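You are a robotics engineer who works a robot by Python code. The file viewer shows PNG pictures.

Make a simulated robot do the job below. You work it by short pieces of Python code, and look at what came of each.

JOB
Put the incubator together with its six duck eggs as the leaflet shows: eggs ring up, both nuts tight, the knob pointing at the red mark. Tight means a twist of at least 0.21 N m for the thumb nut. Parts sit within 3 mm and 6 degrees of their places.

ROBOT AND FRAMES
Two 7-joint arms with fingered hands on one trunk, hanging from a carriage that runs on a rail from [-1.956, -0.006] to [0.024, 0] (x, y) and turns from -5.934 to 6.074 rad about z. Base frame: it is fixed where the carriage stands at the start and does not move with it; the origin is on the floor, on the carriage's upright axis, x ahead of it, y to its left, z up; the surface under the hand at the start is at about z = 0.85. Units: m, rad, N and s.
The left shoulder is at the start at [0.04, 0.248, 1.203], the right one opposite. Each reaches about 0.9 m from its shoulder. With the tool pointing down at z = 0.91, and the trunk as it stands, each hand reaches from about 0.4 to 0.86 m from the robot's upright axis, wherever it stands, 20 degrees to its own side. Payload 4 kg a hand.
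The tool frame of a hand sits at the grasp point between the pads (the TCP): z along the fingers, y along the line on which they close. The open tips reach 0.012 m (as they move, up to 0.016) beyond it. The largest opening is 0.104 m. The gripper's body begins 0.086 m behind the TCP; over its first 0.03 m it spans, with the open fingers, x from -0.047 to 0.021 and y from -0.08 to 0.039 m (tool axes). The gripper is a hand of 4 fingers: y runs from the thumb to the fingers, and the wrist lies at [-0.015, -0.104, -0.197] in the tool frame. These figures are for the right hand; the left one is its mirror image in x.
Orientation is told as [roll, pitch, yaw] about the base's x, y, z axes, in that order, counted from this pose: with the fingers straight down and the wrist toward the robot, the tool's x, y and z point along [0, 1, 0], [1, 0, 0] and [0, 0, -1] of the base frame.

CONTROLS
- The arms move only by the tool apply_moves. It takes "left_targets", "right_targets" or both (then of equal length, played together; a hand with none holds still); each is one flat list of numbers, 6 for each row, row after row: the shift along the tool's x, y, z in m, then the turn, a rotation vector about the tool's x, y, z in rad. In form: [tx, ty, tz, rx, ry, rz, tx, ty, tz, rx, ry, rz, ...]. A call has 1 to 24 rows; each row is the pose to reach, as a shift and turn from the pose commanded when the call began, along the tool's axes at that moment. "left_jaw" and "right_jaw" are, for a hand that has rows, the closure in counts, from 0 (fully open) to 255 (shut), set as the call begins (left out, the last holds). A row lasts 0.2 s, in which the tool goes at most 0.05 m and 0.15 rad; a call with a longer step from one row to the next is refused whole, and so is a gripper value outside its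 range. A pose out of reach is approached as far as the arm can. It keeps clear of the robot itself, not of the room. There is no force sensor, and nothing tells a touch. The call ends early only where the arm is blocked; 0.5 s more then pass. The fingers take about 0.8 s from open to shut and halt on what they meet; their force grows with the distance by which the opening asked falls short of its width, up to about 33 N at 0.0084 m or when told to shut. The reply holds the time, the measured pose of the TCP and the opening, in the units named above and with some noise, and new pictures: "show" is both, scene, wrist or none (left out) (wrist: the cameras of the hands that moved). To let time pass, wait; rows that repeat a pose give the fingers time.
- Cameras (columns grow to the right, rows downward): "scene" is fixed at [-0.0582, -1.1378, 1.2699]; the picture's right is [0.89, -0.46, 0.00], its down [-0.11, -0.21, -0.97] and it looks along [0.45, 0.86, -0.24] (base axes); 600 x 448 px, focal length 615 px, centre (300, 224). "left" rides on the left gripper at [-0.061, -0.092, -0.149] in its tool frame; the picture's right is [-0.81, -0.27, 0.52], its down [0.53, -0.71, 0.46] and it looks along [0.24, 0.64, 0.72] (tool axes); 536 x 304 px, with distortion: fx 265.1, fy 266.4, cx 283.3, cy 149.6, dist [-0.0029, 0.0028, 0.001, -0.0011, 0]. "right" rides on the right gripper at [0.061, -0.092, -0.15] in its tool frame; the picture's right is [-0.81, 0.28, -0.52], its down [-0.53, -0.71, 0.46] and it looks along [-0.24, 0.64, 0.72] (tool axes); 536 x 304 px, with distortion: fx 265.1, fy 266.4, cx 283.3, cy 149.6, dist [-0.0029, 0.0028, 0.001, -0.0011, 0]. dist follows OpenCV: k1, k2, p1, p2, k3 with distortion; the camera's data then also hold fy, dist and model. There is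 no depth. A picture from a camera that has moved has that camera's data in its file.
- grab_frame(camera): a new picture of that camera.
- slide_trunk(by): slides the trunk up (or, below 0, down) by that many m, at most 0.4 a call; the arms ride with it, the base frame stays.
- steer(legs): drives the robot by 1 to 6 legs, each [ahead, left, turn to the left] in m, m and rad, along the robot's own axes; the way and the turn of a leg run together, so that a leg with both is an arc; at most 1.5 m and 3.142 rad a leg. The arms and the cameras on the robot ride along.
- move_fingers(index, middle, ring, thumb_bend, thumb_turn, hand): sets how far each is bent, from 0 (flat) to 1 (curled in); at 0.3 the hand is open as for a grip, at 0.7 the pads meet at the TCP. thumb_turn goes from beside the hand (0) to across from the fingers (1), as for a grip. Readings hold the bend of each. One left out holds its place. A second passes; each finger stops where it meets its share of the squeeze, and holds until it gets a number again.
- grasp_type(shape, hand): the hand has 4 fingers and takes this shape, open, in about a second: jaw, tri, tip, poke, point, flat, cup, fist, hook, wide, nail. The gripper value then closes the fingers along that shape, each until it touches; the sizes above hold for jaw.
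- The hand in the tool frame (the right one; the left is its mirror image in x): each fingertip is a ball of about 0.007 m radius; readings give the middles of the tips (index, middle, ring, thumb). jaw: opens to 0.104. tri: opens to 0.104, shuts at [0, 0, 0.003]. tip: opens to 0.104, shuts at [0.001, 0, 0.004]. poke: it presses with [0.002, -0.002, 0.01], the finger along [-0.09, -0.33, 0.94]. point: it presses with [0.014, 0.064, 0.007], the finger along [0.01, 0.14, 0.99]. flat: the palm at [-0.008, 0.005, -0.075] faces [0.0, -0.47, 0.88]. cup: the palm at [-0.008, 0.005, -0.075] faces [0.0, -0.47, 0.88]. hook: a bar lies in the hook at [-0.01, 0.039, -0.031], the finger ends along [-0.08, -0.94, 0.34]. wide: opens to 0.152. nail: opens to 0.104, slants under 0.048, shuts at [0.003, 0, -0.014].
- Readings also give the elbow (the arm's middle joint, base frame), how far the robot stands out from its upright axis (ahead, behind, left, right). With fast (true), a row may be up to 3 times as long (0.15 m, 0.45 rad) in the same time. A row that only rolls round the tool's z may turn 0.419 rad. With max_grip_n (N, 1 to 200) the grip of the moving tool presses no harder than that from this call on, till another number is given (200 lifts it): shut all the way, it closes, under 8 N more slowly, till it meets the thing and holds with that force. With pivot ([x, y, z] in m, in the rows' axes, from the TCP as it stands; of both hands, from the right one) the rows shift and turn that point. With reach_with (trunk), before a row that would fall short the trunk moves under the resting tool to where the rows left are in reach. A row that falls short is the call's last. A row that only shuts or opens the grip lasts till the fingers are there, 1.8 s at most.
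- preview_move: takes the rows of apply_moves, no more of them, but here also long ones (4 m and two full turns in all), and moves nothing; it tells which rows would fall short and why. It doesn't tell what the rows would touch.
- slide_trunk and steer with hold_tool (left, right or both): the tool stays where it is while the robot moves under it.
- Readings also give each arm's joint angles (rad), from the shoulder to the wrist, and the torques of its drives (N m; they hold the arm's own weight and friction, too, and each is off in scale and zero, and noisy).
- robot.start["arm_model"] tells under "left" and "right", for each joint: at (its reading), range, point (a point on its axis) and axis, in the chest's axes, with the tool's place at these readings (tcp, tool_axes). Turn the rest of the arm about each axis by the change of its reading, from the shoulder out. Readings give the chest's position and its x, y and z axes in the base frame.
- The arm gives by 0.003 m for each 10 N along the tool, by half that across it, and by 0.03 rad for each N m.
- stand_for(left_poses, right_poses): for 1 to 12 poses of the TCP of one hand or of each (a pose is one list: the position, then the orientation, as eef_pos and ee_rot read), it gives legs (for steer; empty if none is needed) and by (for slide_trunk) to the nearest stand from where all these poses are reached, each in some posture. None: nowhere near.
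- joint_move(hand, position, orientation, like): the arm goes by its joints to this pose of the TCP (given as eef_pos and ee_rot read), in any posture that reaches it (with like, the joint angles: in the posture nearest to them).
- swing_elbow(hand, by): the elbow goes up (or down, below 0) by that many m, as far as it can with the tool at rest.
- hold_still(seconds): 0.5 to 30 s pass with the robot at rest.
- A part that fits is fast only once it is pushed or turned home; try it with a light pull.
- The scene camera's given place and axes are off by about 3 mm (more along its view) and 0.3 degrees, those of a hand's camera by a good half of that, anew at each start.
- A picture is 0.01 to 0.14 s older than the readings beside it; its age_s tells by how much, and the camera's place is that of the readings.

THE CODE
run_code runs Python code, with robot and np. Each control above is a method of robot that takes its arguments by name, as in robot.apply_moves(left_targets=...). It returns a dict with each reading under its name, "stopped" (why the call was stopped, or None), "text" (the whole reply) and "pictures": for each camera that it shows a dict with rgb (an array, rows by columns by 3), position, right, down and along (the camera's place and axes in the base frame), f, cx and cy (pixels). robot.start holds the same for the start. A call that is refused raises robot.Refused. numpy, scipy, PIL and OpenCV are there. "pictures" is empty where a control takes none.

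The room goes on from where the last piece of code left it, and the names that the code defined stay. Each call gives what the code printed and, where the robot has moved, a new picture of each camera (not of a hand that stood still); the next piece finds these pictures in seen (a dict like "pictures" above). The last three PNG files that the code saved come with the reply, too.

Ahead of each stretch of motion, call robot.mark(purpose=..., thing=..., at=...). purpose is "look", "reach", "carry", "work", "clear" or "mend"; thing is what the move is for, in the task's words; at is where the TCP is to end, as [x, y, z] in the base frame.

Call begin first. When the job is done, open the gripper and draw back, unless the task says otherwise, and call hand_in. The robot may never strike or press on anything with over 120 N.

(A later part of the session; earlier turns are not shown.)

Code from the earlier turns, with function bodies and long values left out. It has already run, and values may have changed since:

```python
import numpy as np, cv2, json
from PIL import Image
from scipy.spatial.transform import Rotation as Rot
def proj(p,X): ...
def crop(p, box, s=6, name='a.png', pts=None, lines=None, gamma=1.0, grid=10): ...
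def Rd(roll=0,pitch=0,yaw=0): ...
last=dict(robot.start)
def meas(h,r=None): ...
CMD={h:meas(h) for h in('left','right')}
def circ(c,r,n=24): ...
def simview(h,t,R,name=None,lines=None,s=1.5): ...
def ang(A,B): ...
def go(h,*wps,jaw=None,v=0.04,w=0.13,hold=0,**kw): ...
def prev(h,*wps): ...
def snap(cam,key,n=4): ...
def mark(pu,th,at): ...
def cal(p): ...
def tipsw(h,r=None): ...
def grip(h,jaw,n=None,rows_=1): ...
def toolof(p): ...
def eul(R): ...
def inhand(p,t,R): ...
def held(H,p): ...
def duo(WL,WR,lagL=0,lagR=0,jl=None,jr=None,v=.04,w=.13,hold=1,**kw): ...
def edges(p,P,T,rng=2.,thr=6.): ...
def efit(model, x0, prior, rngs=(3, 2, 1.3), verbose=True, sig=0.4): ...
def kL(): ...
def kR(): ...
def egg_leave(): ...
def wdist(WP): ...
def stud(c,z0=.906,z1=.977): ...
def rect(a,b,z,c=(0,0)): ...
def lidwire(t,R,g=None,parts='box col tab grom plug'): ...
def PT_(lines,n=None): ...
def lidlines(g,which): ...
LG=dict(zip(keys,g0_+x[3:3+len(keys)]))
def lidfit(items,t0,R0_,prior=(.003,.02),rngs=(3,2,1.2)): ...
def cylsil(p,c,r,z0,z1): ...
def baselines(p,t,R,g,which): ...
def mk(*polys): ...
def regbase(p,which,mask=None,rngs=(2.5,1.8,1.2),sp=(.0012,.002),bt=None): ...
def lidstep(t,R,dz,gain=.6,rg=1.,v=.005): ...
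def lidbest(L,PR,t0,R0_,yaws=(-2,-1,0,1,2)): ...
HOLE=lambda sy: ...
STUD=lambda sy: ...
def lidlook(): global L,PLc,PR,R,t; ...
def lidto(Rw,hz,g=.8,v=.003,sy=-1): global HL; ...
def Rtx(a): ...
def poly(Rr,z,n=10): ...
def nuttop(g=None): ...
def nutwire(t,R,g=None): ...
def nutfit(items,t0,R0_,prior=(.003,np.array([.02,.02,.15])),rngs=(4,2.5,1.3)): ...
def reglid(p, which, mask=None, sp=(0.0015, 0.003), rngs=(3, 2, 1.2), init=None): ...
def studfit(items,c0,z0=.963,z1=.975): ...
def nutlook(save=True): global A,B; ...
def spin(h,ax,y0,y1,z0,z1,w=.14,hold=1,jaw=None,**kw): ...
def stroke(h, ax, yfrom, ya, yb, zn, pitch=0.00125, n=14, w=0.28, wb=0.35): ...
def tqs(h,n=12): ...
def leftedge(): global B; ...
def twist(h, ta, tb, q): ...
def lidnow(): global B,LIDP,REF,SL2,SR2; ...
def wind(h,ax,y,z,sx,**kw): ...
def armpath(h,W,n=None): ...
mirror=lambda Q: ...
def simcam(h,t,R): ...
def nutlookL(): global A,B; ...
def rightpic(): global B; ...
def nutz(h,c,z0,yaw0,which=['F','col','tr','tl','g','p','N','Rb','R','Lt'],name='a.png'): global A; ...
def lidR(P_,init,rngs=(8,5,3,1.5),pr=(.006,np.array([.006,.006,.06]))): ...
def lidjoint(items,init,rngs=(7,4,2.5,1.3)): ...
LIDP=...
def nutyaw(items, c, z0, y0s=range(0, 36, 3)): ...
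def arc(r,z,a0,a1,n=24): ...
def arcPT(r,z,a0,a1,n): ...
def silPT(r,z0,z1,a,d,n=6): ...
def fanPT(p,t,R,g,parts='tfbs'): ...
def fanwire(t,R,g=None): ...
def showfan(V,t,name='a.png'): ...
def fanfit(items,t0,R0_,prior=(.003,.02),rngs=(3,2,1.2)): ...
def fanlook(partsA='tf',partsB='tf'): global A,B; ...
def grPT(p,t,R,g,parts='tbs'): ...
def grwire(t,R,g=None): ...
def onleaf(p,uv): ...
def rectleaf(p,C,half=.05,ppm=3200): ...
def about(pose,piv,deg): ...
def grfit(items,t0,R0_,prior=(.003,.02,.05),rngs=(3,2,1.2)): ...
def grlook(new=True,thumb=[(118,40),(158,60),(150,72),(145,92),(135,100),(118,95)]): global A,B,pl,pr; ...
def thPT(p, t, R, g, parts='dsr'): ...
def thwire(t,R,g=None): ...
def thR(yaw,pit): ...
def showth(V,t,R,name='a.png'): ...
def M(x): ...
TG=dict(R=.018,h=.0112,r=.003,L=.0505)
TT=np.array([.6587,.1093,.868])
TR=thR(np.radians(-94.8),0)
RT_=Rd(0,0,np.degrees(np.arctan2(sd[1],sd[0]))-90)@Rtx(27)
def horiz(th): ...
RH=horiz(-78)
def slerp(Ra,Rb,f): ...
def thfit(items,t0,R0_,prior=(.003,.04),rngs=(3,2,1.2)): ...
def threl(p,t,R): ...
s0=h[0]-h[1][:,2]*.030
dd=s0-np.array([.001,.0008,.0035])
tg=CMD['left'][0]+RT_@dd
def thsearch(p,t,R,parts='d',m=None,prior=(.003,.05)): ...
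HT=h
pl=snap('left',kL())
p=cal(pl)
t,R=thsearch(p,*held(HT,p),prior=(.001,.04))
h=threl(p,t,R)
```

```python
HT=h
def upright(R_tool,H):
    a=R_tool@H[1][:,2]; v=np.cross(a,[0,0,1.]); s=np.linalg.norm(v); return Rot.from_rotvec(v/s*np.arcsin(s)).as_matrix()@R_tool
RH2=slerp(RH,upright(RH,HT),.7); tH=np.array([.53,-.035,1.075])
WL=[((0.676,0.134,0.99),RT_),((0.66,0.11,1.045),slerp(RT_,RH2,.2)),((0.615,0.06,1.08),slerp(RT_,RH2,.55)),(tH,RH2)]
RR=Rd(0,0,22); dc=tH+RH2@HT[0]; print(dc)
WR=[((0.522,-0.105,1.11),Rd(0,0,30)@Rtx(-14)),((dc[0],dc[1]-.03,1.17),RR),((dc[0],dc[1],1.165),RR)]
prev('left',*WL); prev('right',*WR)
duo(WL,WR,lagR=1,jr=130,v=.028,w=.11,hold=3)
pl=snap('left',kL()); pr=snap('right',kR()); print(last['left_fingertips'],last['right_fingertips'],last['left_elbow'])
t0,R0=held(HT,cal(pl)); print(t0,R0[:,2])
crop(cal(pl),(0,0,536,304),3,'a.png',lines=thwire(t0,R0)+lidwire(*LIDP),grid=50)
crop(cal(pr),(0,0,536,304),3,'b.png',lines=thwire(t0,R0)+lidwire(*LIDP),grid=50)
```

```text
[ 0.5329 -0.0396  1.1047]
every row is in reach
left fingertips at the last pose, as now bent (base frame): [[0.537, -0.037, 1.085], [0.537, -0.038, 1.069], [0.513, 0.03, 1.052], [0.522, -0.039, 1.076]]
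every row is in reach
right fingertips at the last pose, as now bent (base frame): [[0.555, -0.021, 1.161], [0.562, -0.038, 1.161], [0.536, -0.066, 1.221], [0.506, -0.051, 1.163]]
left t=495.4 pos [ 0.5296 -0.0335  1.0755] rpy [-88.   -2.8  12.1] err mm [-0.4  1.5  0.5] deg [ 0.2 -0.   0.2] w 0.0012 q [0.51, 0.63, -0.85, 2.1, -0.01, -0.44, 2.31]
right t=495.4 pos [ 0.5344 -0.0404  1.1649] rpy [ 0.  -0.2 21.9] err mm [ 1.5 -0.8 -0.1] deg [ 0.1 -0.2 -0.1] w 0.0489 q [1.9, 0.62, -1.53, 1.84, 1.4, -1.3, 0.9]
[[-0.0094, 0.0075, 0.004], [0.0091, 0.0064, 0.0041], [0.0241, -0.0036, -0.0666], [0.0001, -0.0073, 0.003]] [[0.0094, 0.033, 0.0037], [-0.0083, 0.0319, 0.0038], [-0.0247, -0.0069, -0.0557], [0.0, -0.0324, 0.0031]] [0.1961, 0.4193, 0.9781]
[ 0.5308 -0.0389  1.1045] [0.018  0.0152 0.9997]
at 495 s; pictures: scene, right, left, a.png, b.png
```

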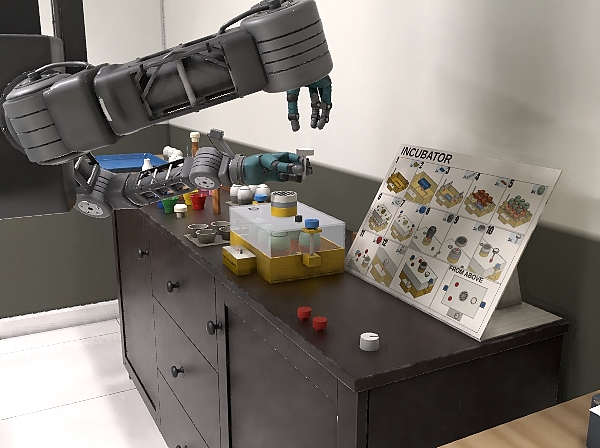

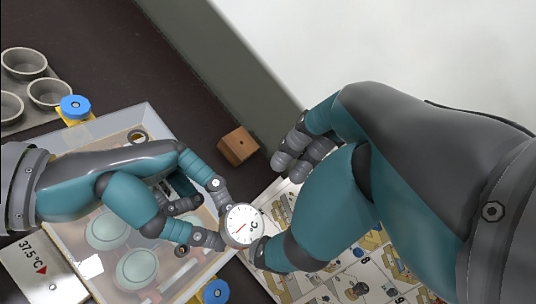

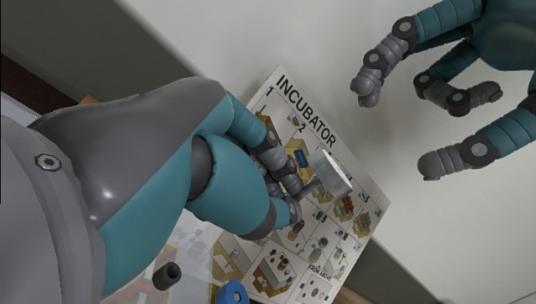

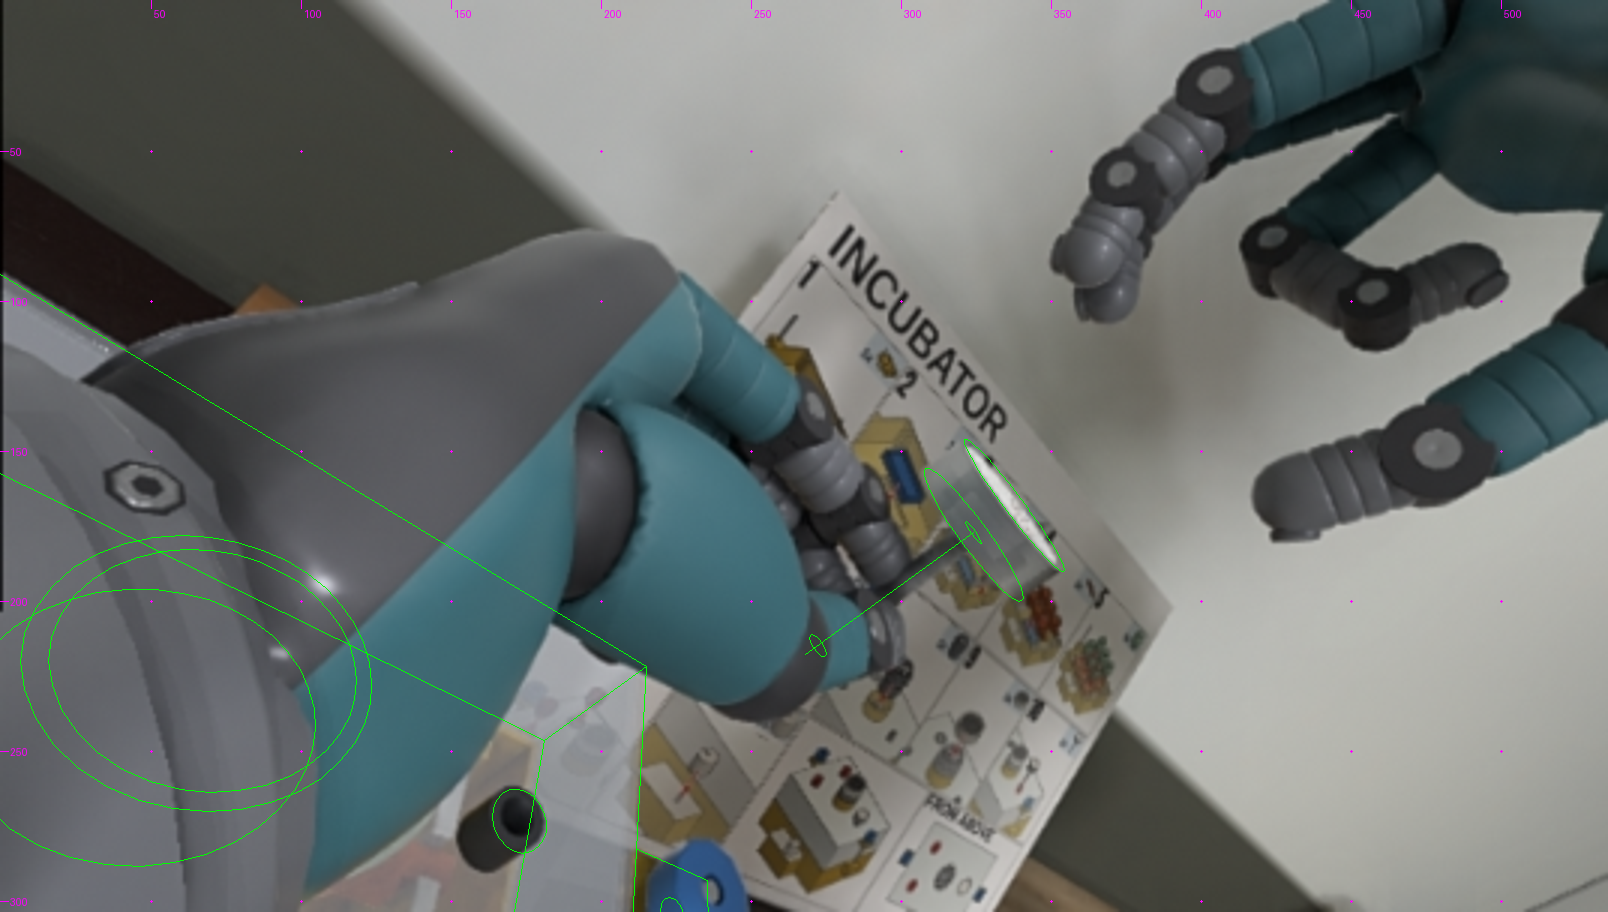

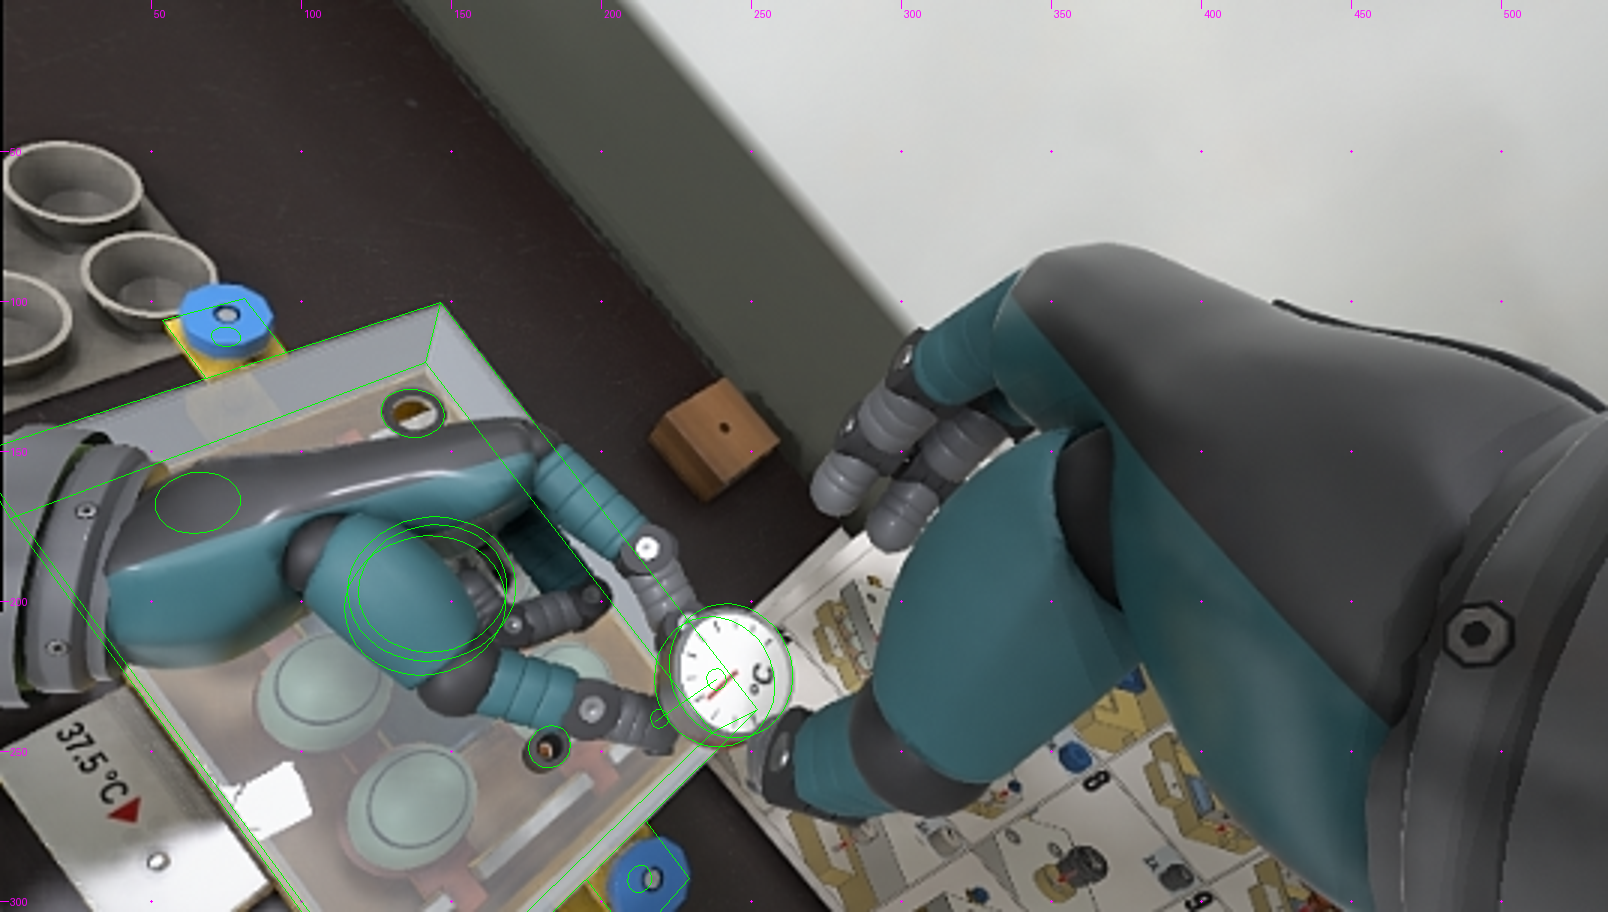

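```python
pl=snap('left',kL()); pr=snap('right',kR()); ps=snap('scene','S_th0')
print(HT, TG)
t,R=held(HT,cal(pl)); print(t,R[:,2])
crop(cal(pl),(0,0,536,304),3,'a.png',lines=thwire(t,R),grid=0)
crop(cal(pr),(0,0,536,304),3,'b.png',lines=thwire(t,R),grid=0)
crop(ps,(150,50,600,400),3,'c.png',grid=0)
```

```text
(array([-0.0297,  0.0033,  0.0041]), array([[ 0.0811,  0.0083, -0.9967],
       [ 0.8866, -0.4574,  0.0683],
       [-0.4553, -0.8892, -0.0444]])) {'R': 0.018, 'h': 0.0112, 'r': 0.003, 'L': 0.0505}
[ 0.5308 -0.0389  1.1045] [0.018  0.0152 0.9997]
at 495 s; pictures: a.png, b.png, c.png
```

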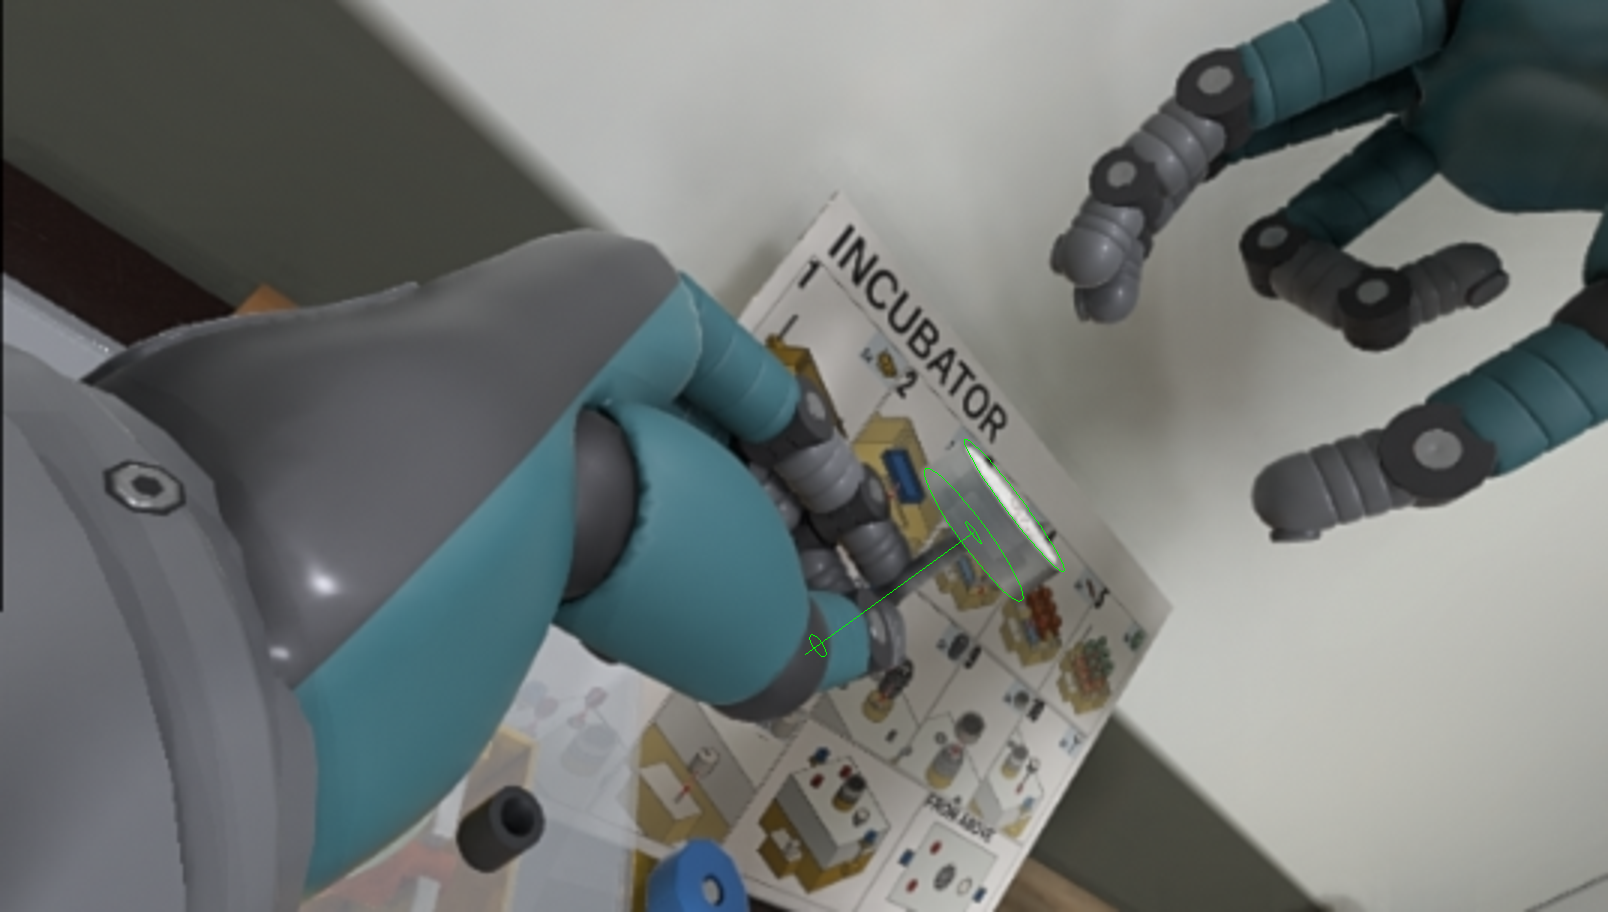

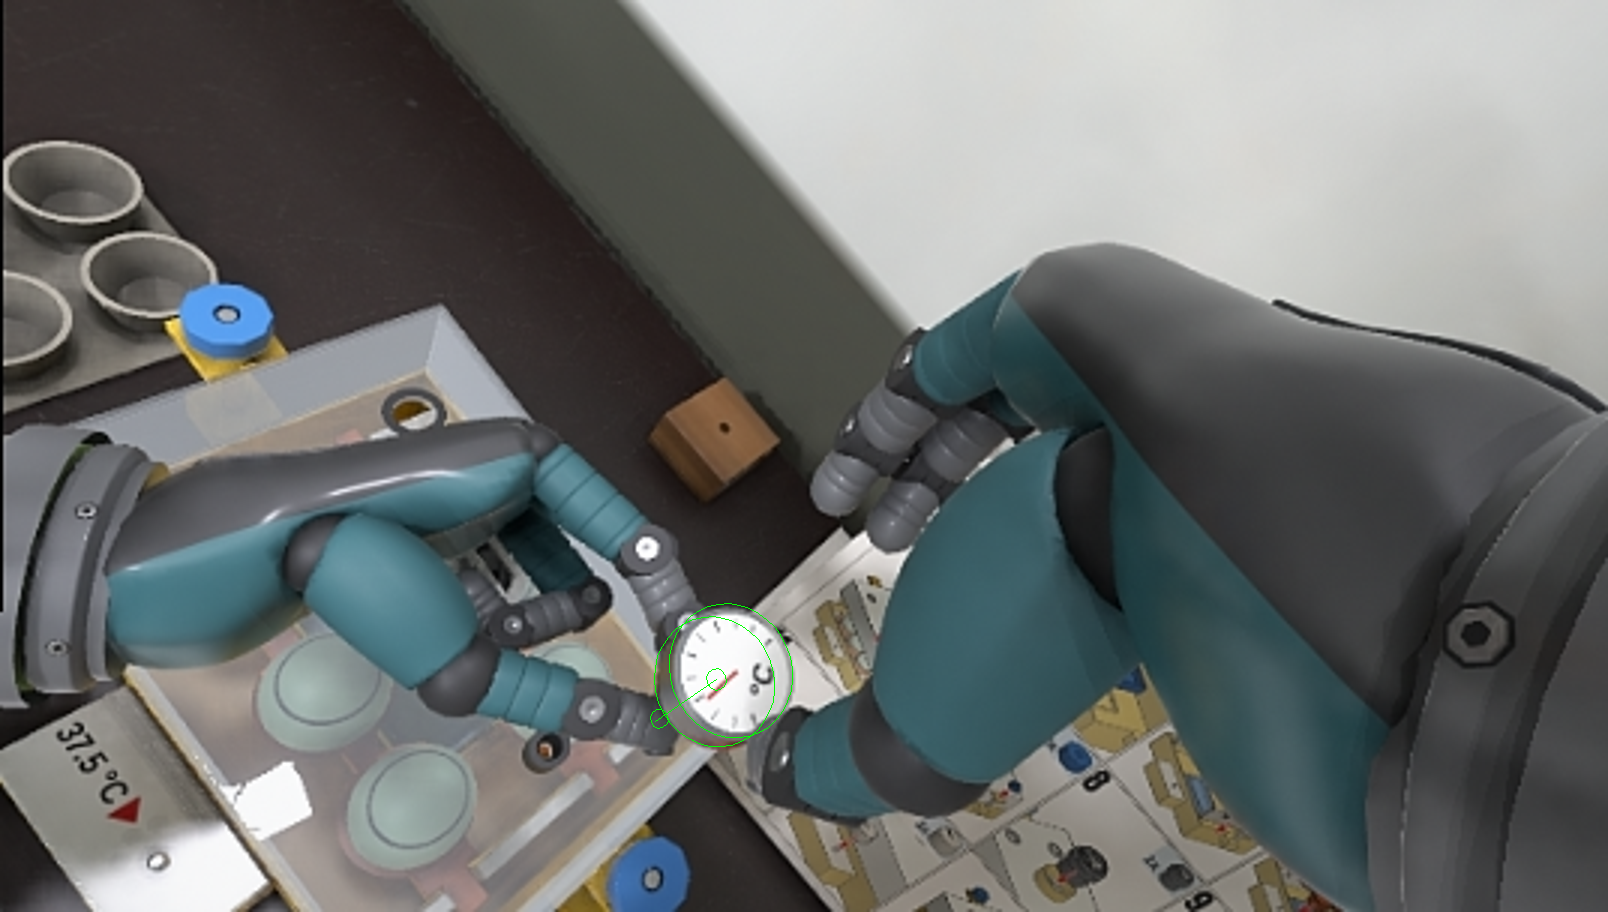

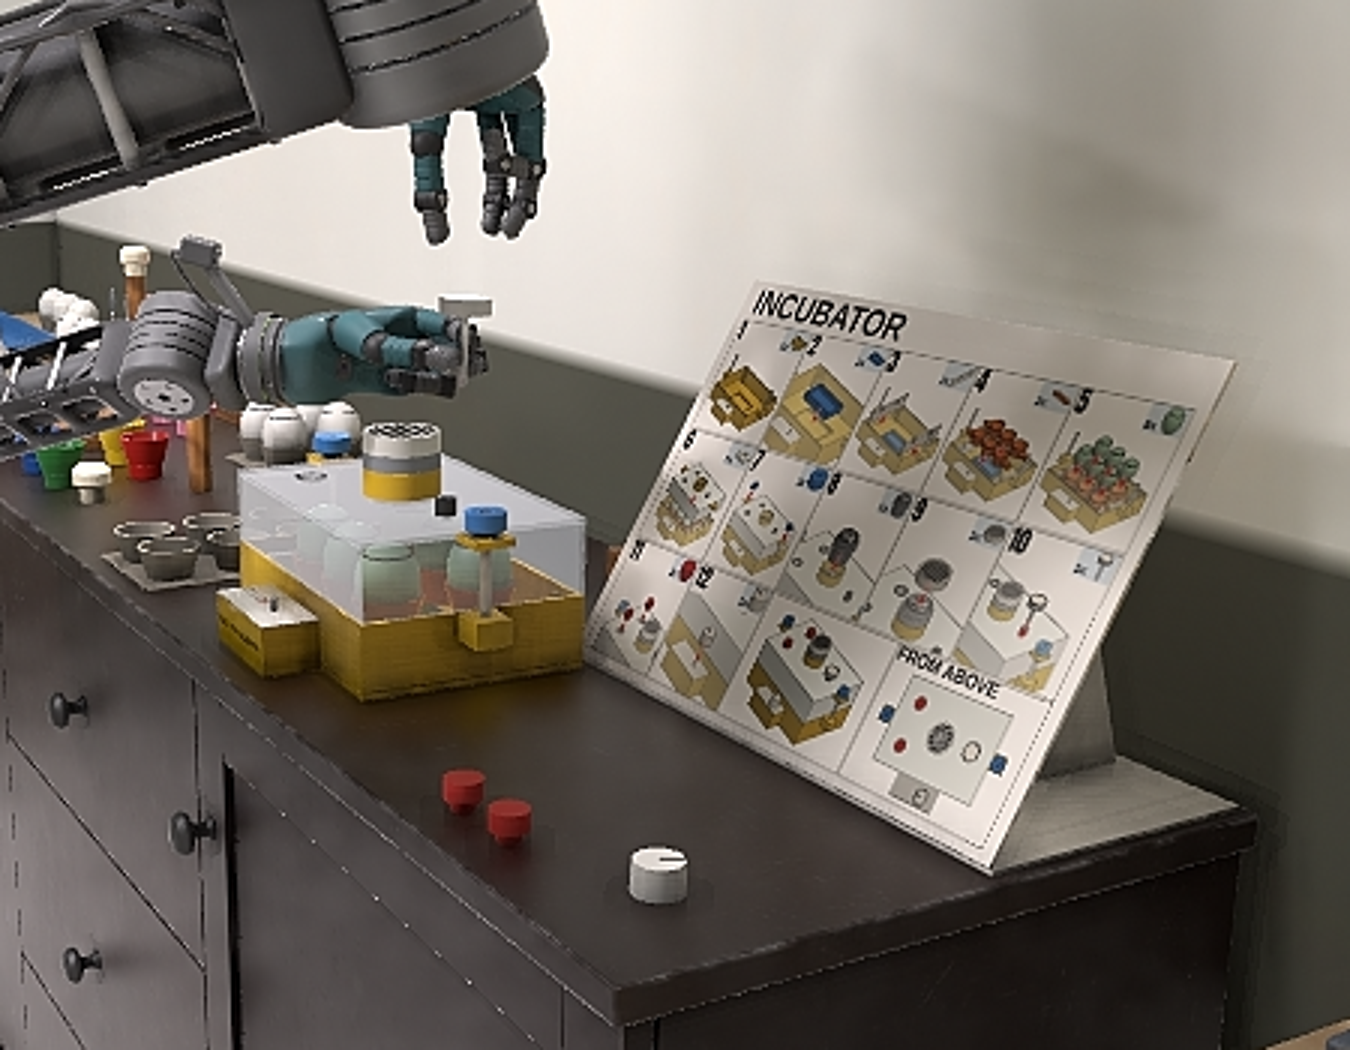

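```python
t0,R0=held(HT,cal(pl))
tl_,Rl_=thsearch(cal(pl),t0,R0,'dr'); print('left only',tl_,Rl_[:,2])
tr_,Rr_=thfit([(cal(pr),'dr',None)],t0,R0,prior=(.003,.02)); print('right only',tr_,Rr_[:,2])
t,R=thfit([(cal(pl),'dr',None),(cal(pr),'dr',None)],t0,R0,prior=(.003,.05)); print('both',t,R[:,2])
a=crop(cal(pl),(280,125,380,225),9,None,lines=thwire(t,R),grid=0); b=crop(cal(pr),(195,175,295,275),9,None,lines=thwire(t,R),grid=0)
im=Image.new('RGB',(1800,900)); im.paste(a,(0,0)); im.paste(b,(900,0)); im.save('a.png')
print('tool right',toolof(cal(pr))[0],meas('right')[0],CMD['right'][0]); print(eul(toolof(cal(pr))[1]))
print('tips right',last['right_fingertips']); print('tips left world',tipsw('left'))
h=inhand(cal(pr),t,R); print('in right hand',h[0]*1000,h[1][:,2])
h=inhand(cal(pr),tr_,Rr_); print('in right hand',h[0]*1000,h[1][:,2])
```

```text
score 0.34
left only [ 0.5297 -0.0378  1.1041] [0.0511 0.0029 0.9987]
n [(67, 68, 0.11)]
sd [0.0006 0.0002 0.0011 0.015  0.0146]
right only [ 0.5316 -0.0402  1.1028] [0.028  0.0104 0.9996]
n [(57, 68, 0.17), (67, 68, 0.15)]
sd [0.0002 0.0001 0.0001 0.0064 0.0078]
both [ 0.5309 -0.04    1.1039] [0.0452 0.0001 0.999 ]
tool right [ 0.5355 -0.0404  1.1641] [ 0.5344 -0.0404  1.1649] [ 0.5329 -0.0396  1.165 ]
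[-180.    -0.1  111.9]
tips right [[0.0094, 0.033, 0.0037], [-0.0083, 0.0319, 0.0038], [-0.0247, -0.0069, -0.0557], [0.0, -0.0324, 0.0031]]
tips left world [[ 0.5374 -0.0362  1.0851]
 [ 0.5371 -0.0358  1.0666]
 [ 0.5129  0.0319  1.0536]
 [ 0.5231 -0.038   1.0749]]
in right hand [ 1.9893 -4.164  60.2167] [-0.0154  0.0415 -0.999 ]
in right hand [ 1.5446 -3.5954 61.3511] [ 0.0006  0.0294 -0.9996]
at 495 s; pictures: a.png
```

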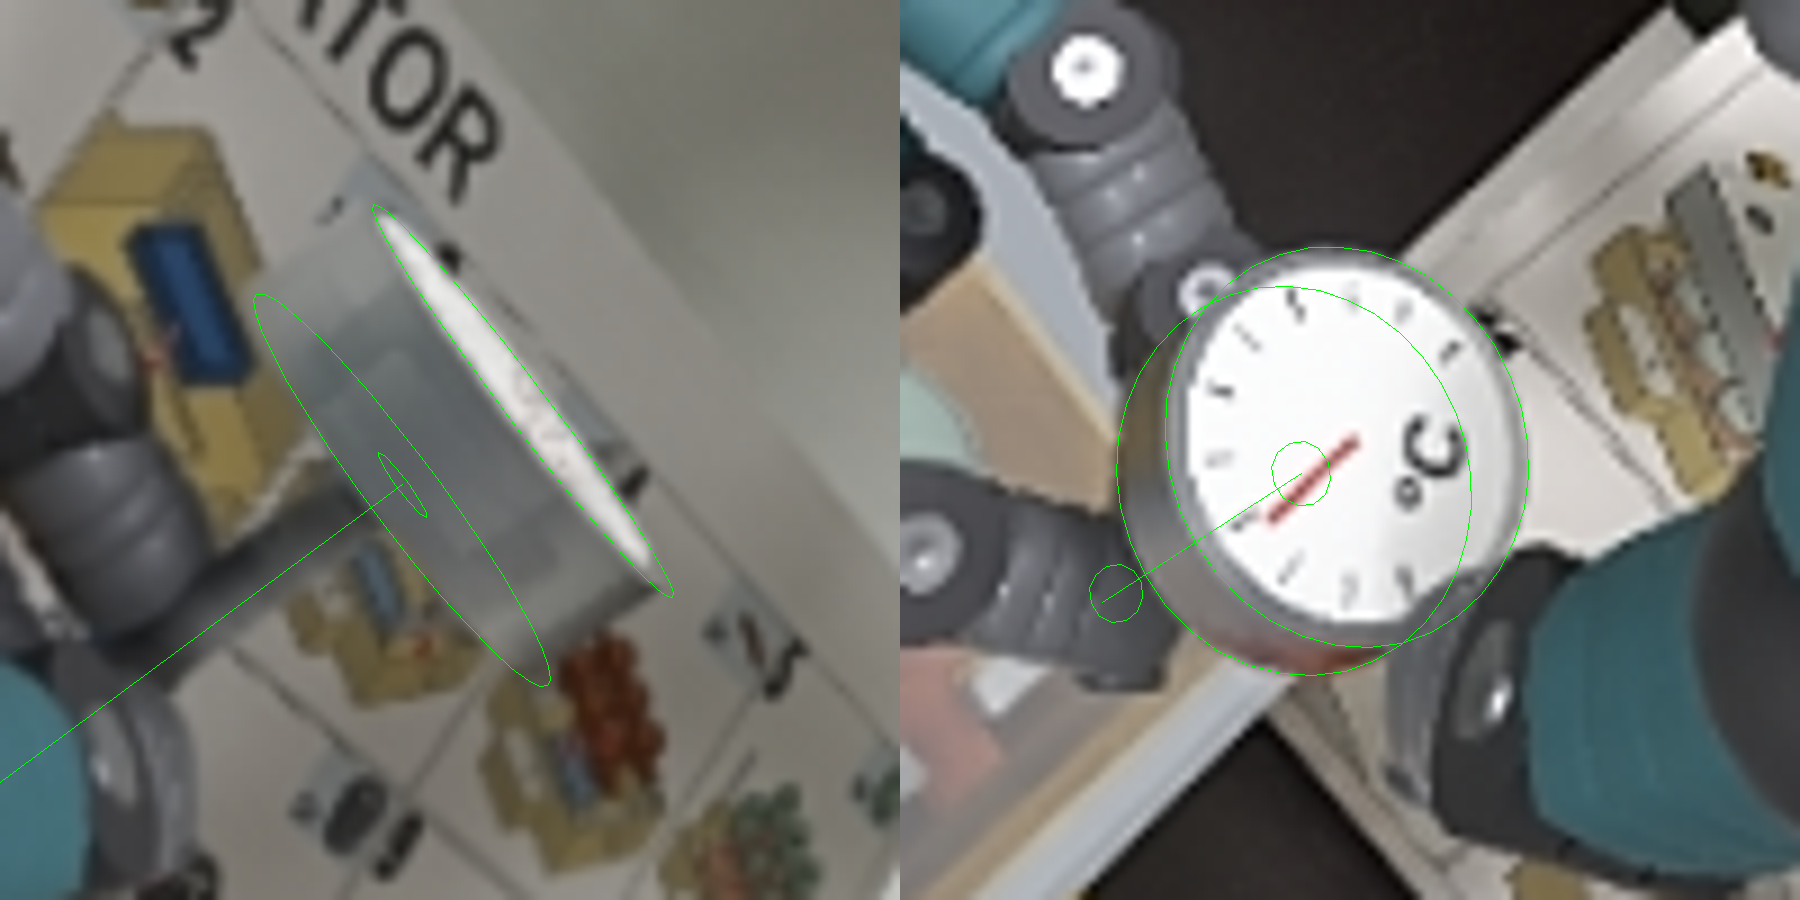

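```python
mark('reach','thermometer',(0.530,-0.0393,1.1145))
go('right',((0.530,-0.0393,1.135),RR),((0.530,-0.0393,1.1145),RR),v=.012,hold=2)
pl=snap('left',kL()); pr=snap('right',kR())
print('tool right',toolof(cal(pr))[0],meas('right')[0]); print(tipsw('right'))
TH=(t,R)
a=crop(cal(pl),(270,105,400,235),7,None,lines=thwire(t,R),pts=tipsw('right'),grid=0); b=crop(cal(pr),(195,145,325,275),7,None,lines=thwire(t,R),grid=0)
im=Image.new('RGB',(1820,910)); im.paste(a,(0,0)); im.paste(b,(910,0)); im.save('a.png')
```

```text
right t=497.0 pos [ 0.5293 -0.0388  1.1145] rpy [ 0.  -0.1 21.9] err mm [-0.7  0.5  0. ] deg [ 0.  -0.1 -0.1] w 0.0489 q [1.85, 0.65, -1.59, 1.91, 1.31, -1.24, 0.96]
tool right [ 0.5314 -0.0387  1.1121] [ 0.5293 -0.0388  1.1145]
[[ 0.5564 -0.0178  1.1109]
 [ 0.562  -0.0346  1.1108]
 [ 0.532  -0.0643  1.1702]
 [ 0.4992 -0.0509  1.1113]]
at 497 s; pictures: scene, right, a.png
```

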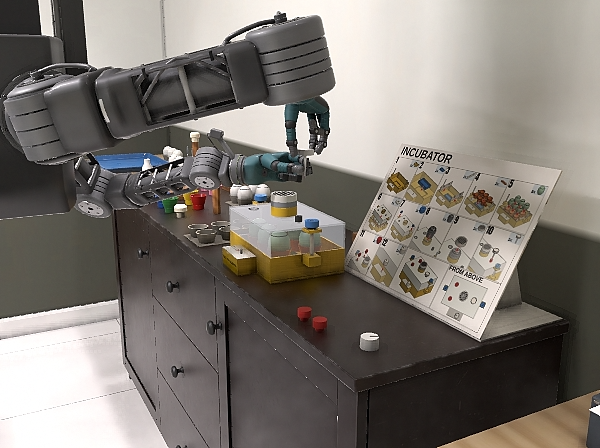

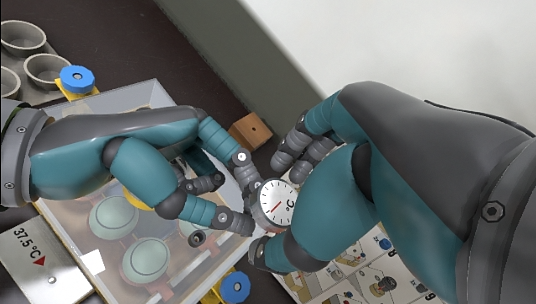

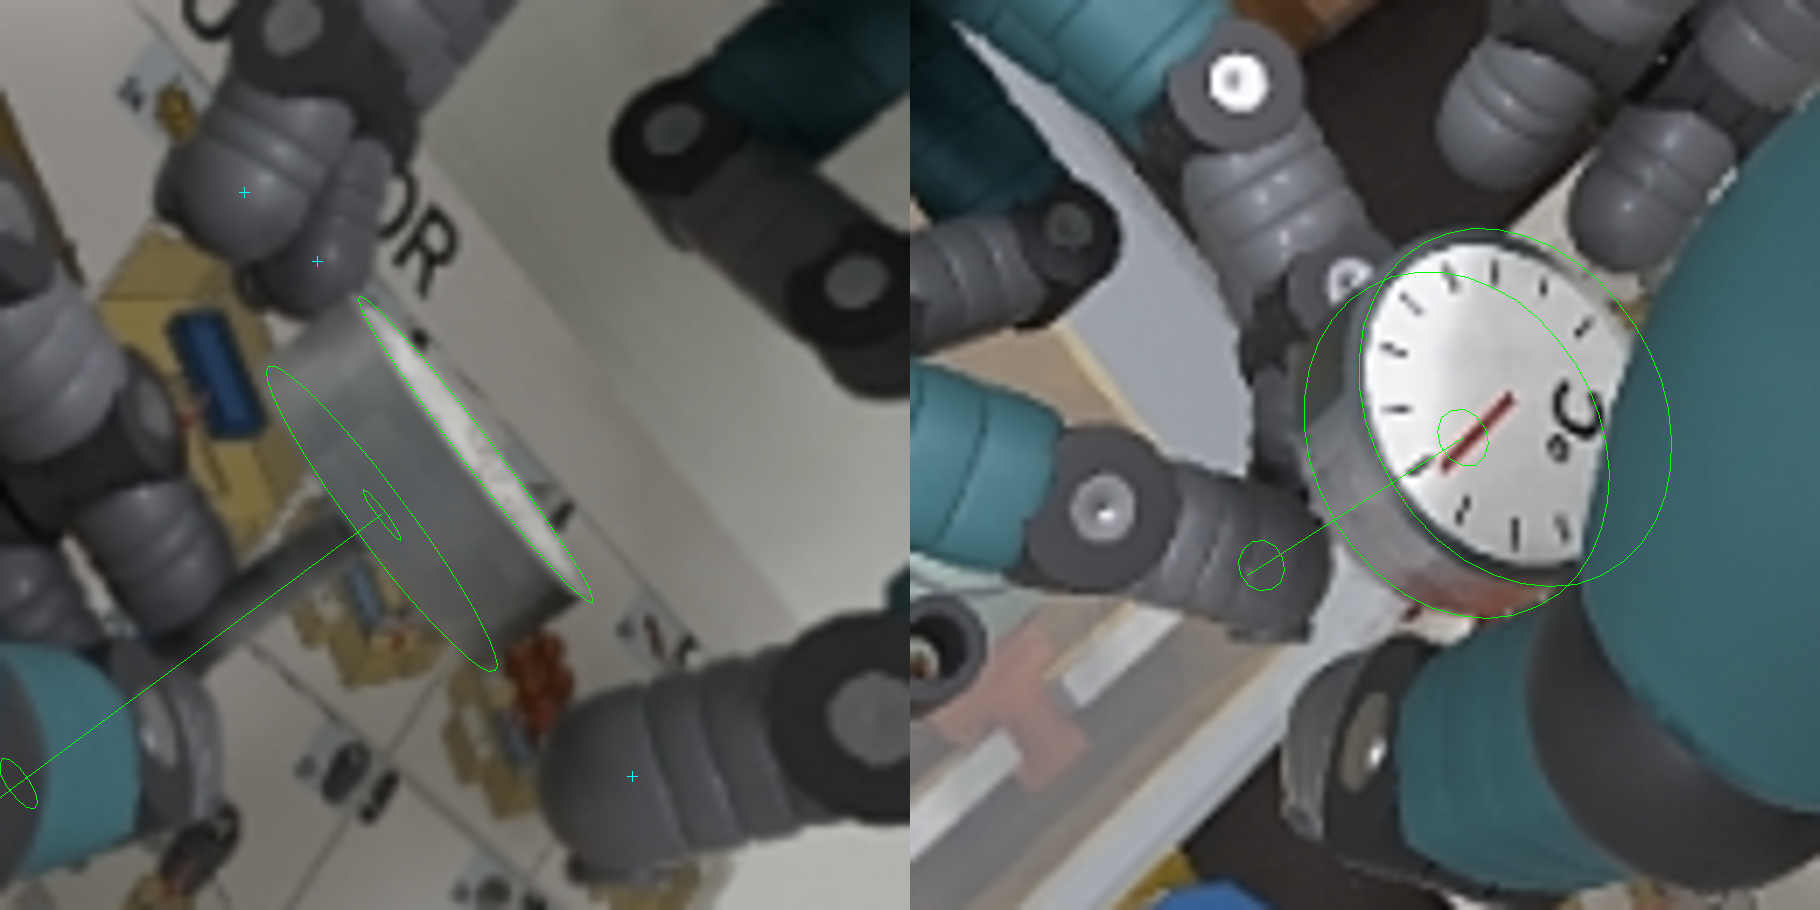

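```python
r=grip('right',255,14)
pl=snap('left',kL()); pr=snap('right',kR())
print(last['right_opening'] if 'right_opening' in last else [k for k in last.keys()])
t,R=TH
a=crop(cal(pl),(270,105,400,235),7,None,lines=thwire(t,R),pts=tipsw('right'),grid=0); b=crop(cal(pr),(195,145,325,275),7,None,lines=thwire(t,R),grid=0)
im=Image.new('RGB',(1820,910)); im.paste(a,(0,0)); im.paste(b,(910,0)); im.save('a.png')
```

```text
right t=498.3 pos [ 0.5292 -0.0387  1.1145] rpy [ 0.  -0.1 21.9] err mm [-0.8  0.6  0. ] deg [ 0.  -0.1 -0.1] w 0.0276 q [1.85, 0.64, -1.59, 1.91, 1.31, -1.24, 0.96]
tips [[0.0087, 0.0223, 0.0044], [-0.0089, 0.0213, 0.0041], [-0.0249, -0.0074, -0.0575], [0.0, -0.022, 0.0037]] [0.59, 0.59, 0.96, 0.6, 1.0]
['stopped', 'text', 'time', 'left_eef_pos', 'left_ee_rot', 'left_width', 'left_shape', 'left_bend', 'left_fingertips', 'left_joint angles', 'left_joint torques', 'left_elbow', 'right_eef_pos', 'right_ee_rot', 'right_width', 'right_shape', 'right_bend', 'right_fingertips', 'right_joint angles', 'right_joint torques', 'right_elbow', 'trunk travel left (down, up)', 'robot x, y, heading', 'stands out', 'chest position', 'chest axes', 'pictures', 'arm_model', "left joints allow a turn about the tool's z of", "right joints allow a turn about the tool's z of"]
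at 498 s; pictures: scene, right, a.png
```

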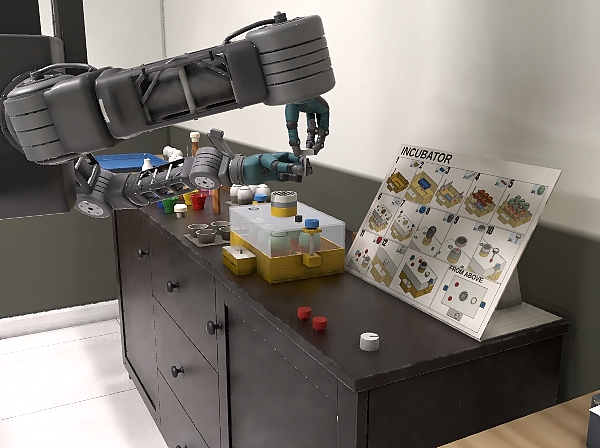

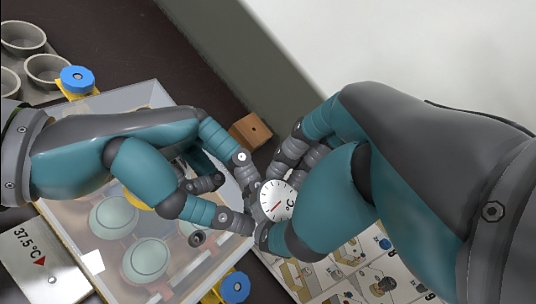

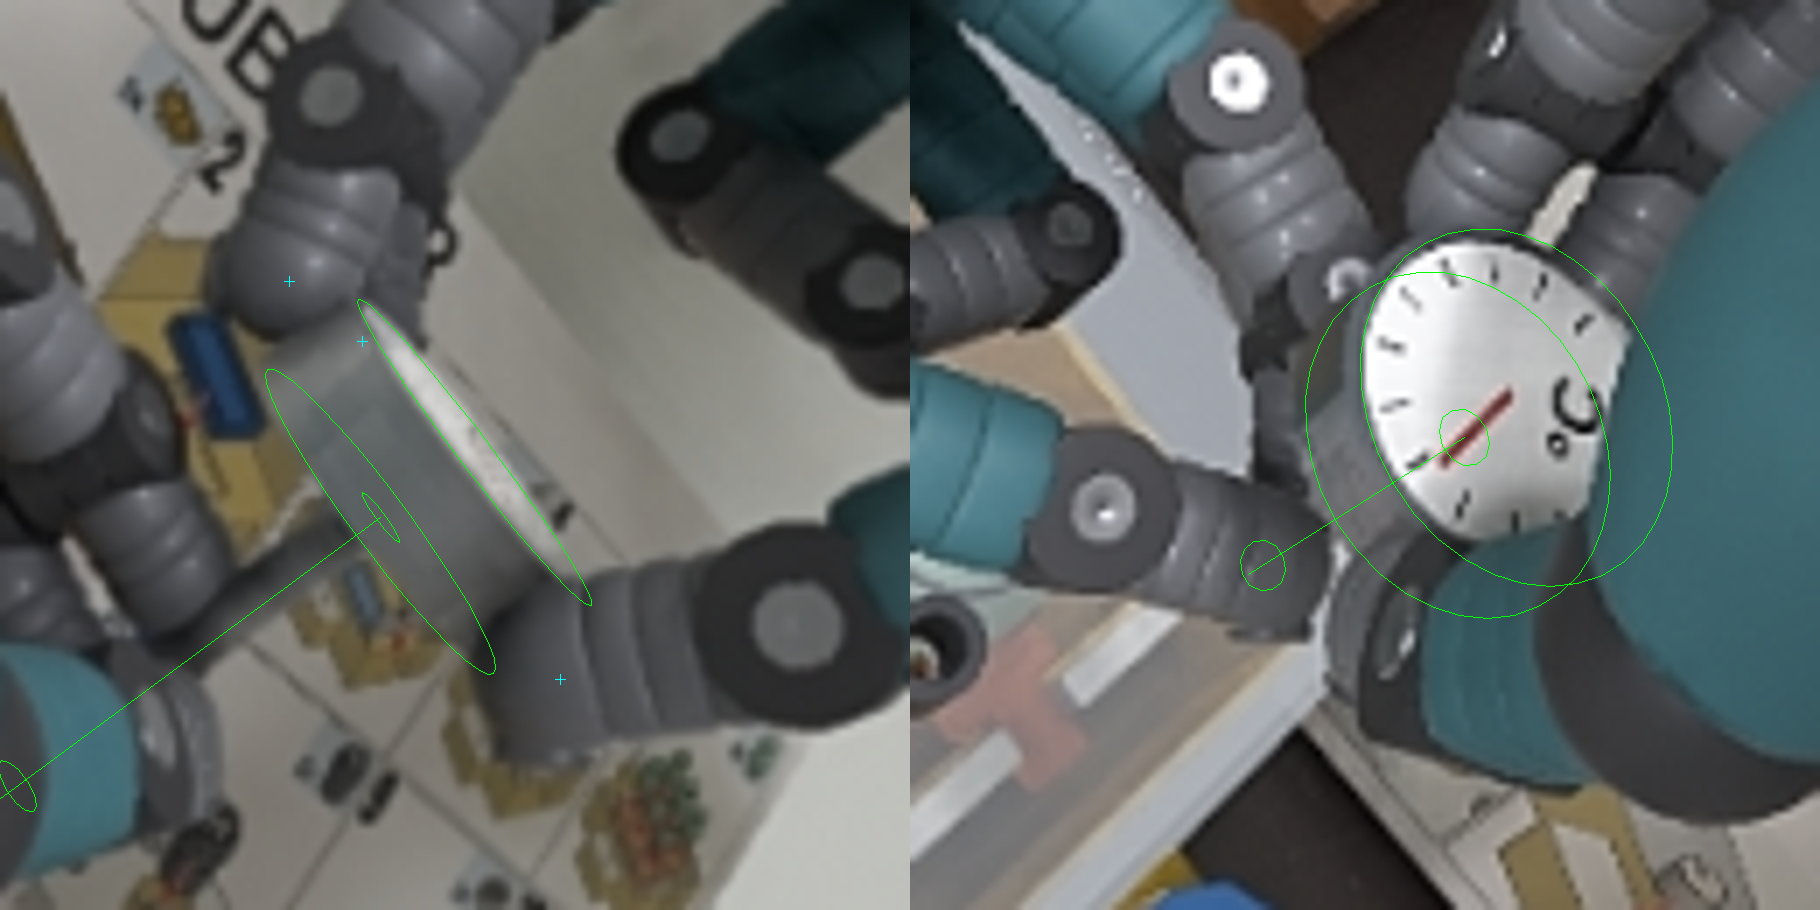

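```python
GRO=LIDP[0]+LIDP[1]@np.array([0,LG['gy'],LG['gz']]); print(GRO)
WIRE=lidwire(*LIDP)+thwire(GRO+[0,0,.055],np.eye(3))+[[np.array(q)+[0.5265,0.052,0] for q in circ((0,0,z),.029,24)] for z in (0.98,1.008)]
c=[((0.47,0.10,1.05),Rd(0,0,-40)@Rtx(-20)),((0.47,0.10,1.05),Rd(0,0,-55)@Rtx(-20)),((0.46,0.08,1.04),Rd(0,0,-30)),((0.49,0.10,1.05),Rd(0,0,-50)),((0.46,0.08,1.04),slerp(CMD['left'][1],Rd(0,0,-40),.5)),((0.46,0.08,1.04),slerp(CMD['left'][1],Rd(0,0,-40),.75))]
im=Image.new('RGB',(1608,1368))
for i,(t,R) in enumerate(c):
    im.paste(simview('left',np.array(t),R),((i%2)*804,(i//2)*456)); s=simcam('left',t,R); print(i,s['position'],np.linalg.norm(s['position']-GRO),proj(s,GRO),np.degrees(ang(CMD['left'][1],R)))
im.save('a.png')
```

```text
[ 0.5239 -0.0247  0.9729]
0 [0.3258 0.1414 1.1581] 0.3180039244860407 [358.2266 142.5604] 91.42093786161345
1 [0.3414 0.1773 1.1581] 0.32923677893439524 [331.1347 152.7396] 96.20139704716652
2 [0.35   0.0731 1.1885] 0.29373713613020164 [334.3425 109.9542] 94.90404861062638
3 [0.3843 0.1311 1.1985] 0.3076783631179096 [330.8777 111.9803] 102.78125515825833
4 [0.3578 0.1672 1.1671] 0.31954750619007294 [323.1429 180.1847] 49.26278611769364
5 [0.3578 0.1315 1.1853] 0.3115794447863377 [326.1753 147.1639] 73.89417917654049
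at 498 s; pictures: a.png
```

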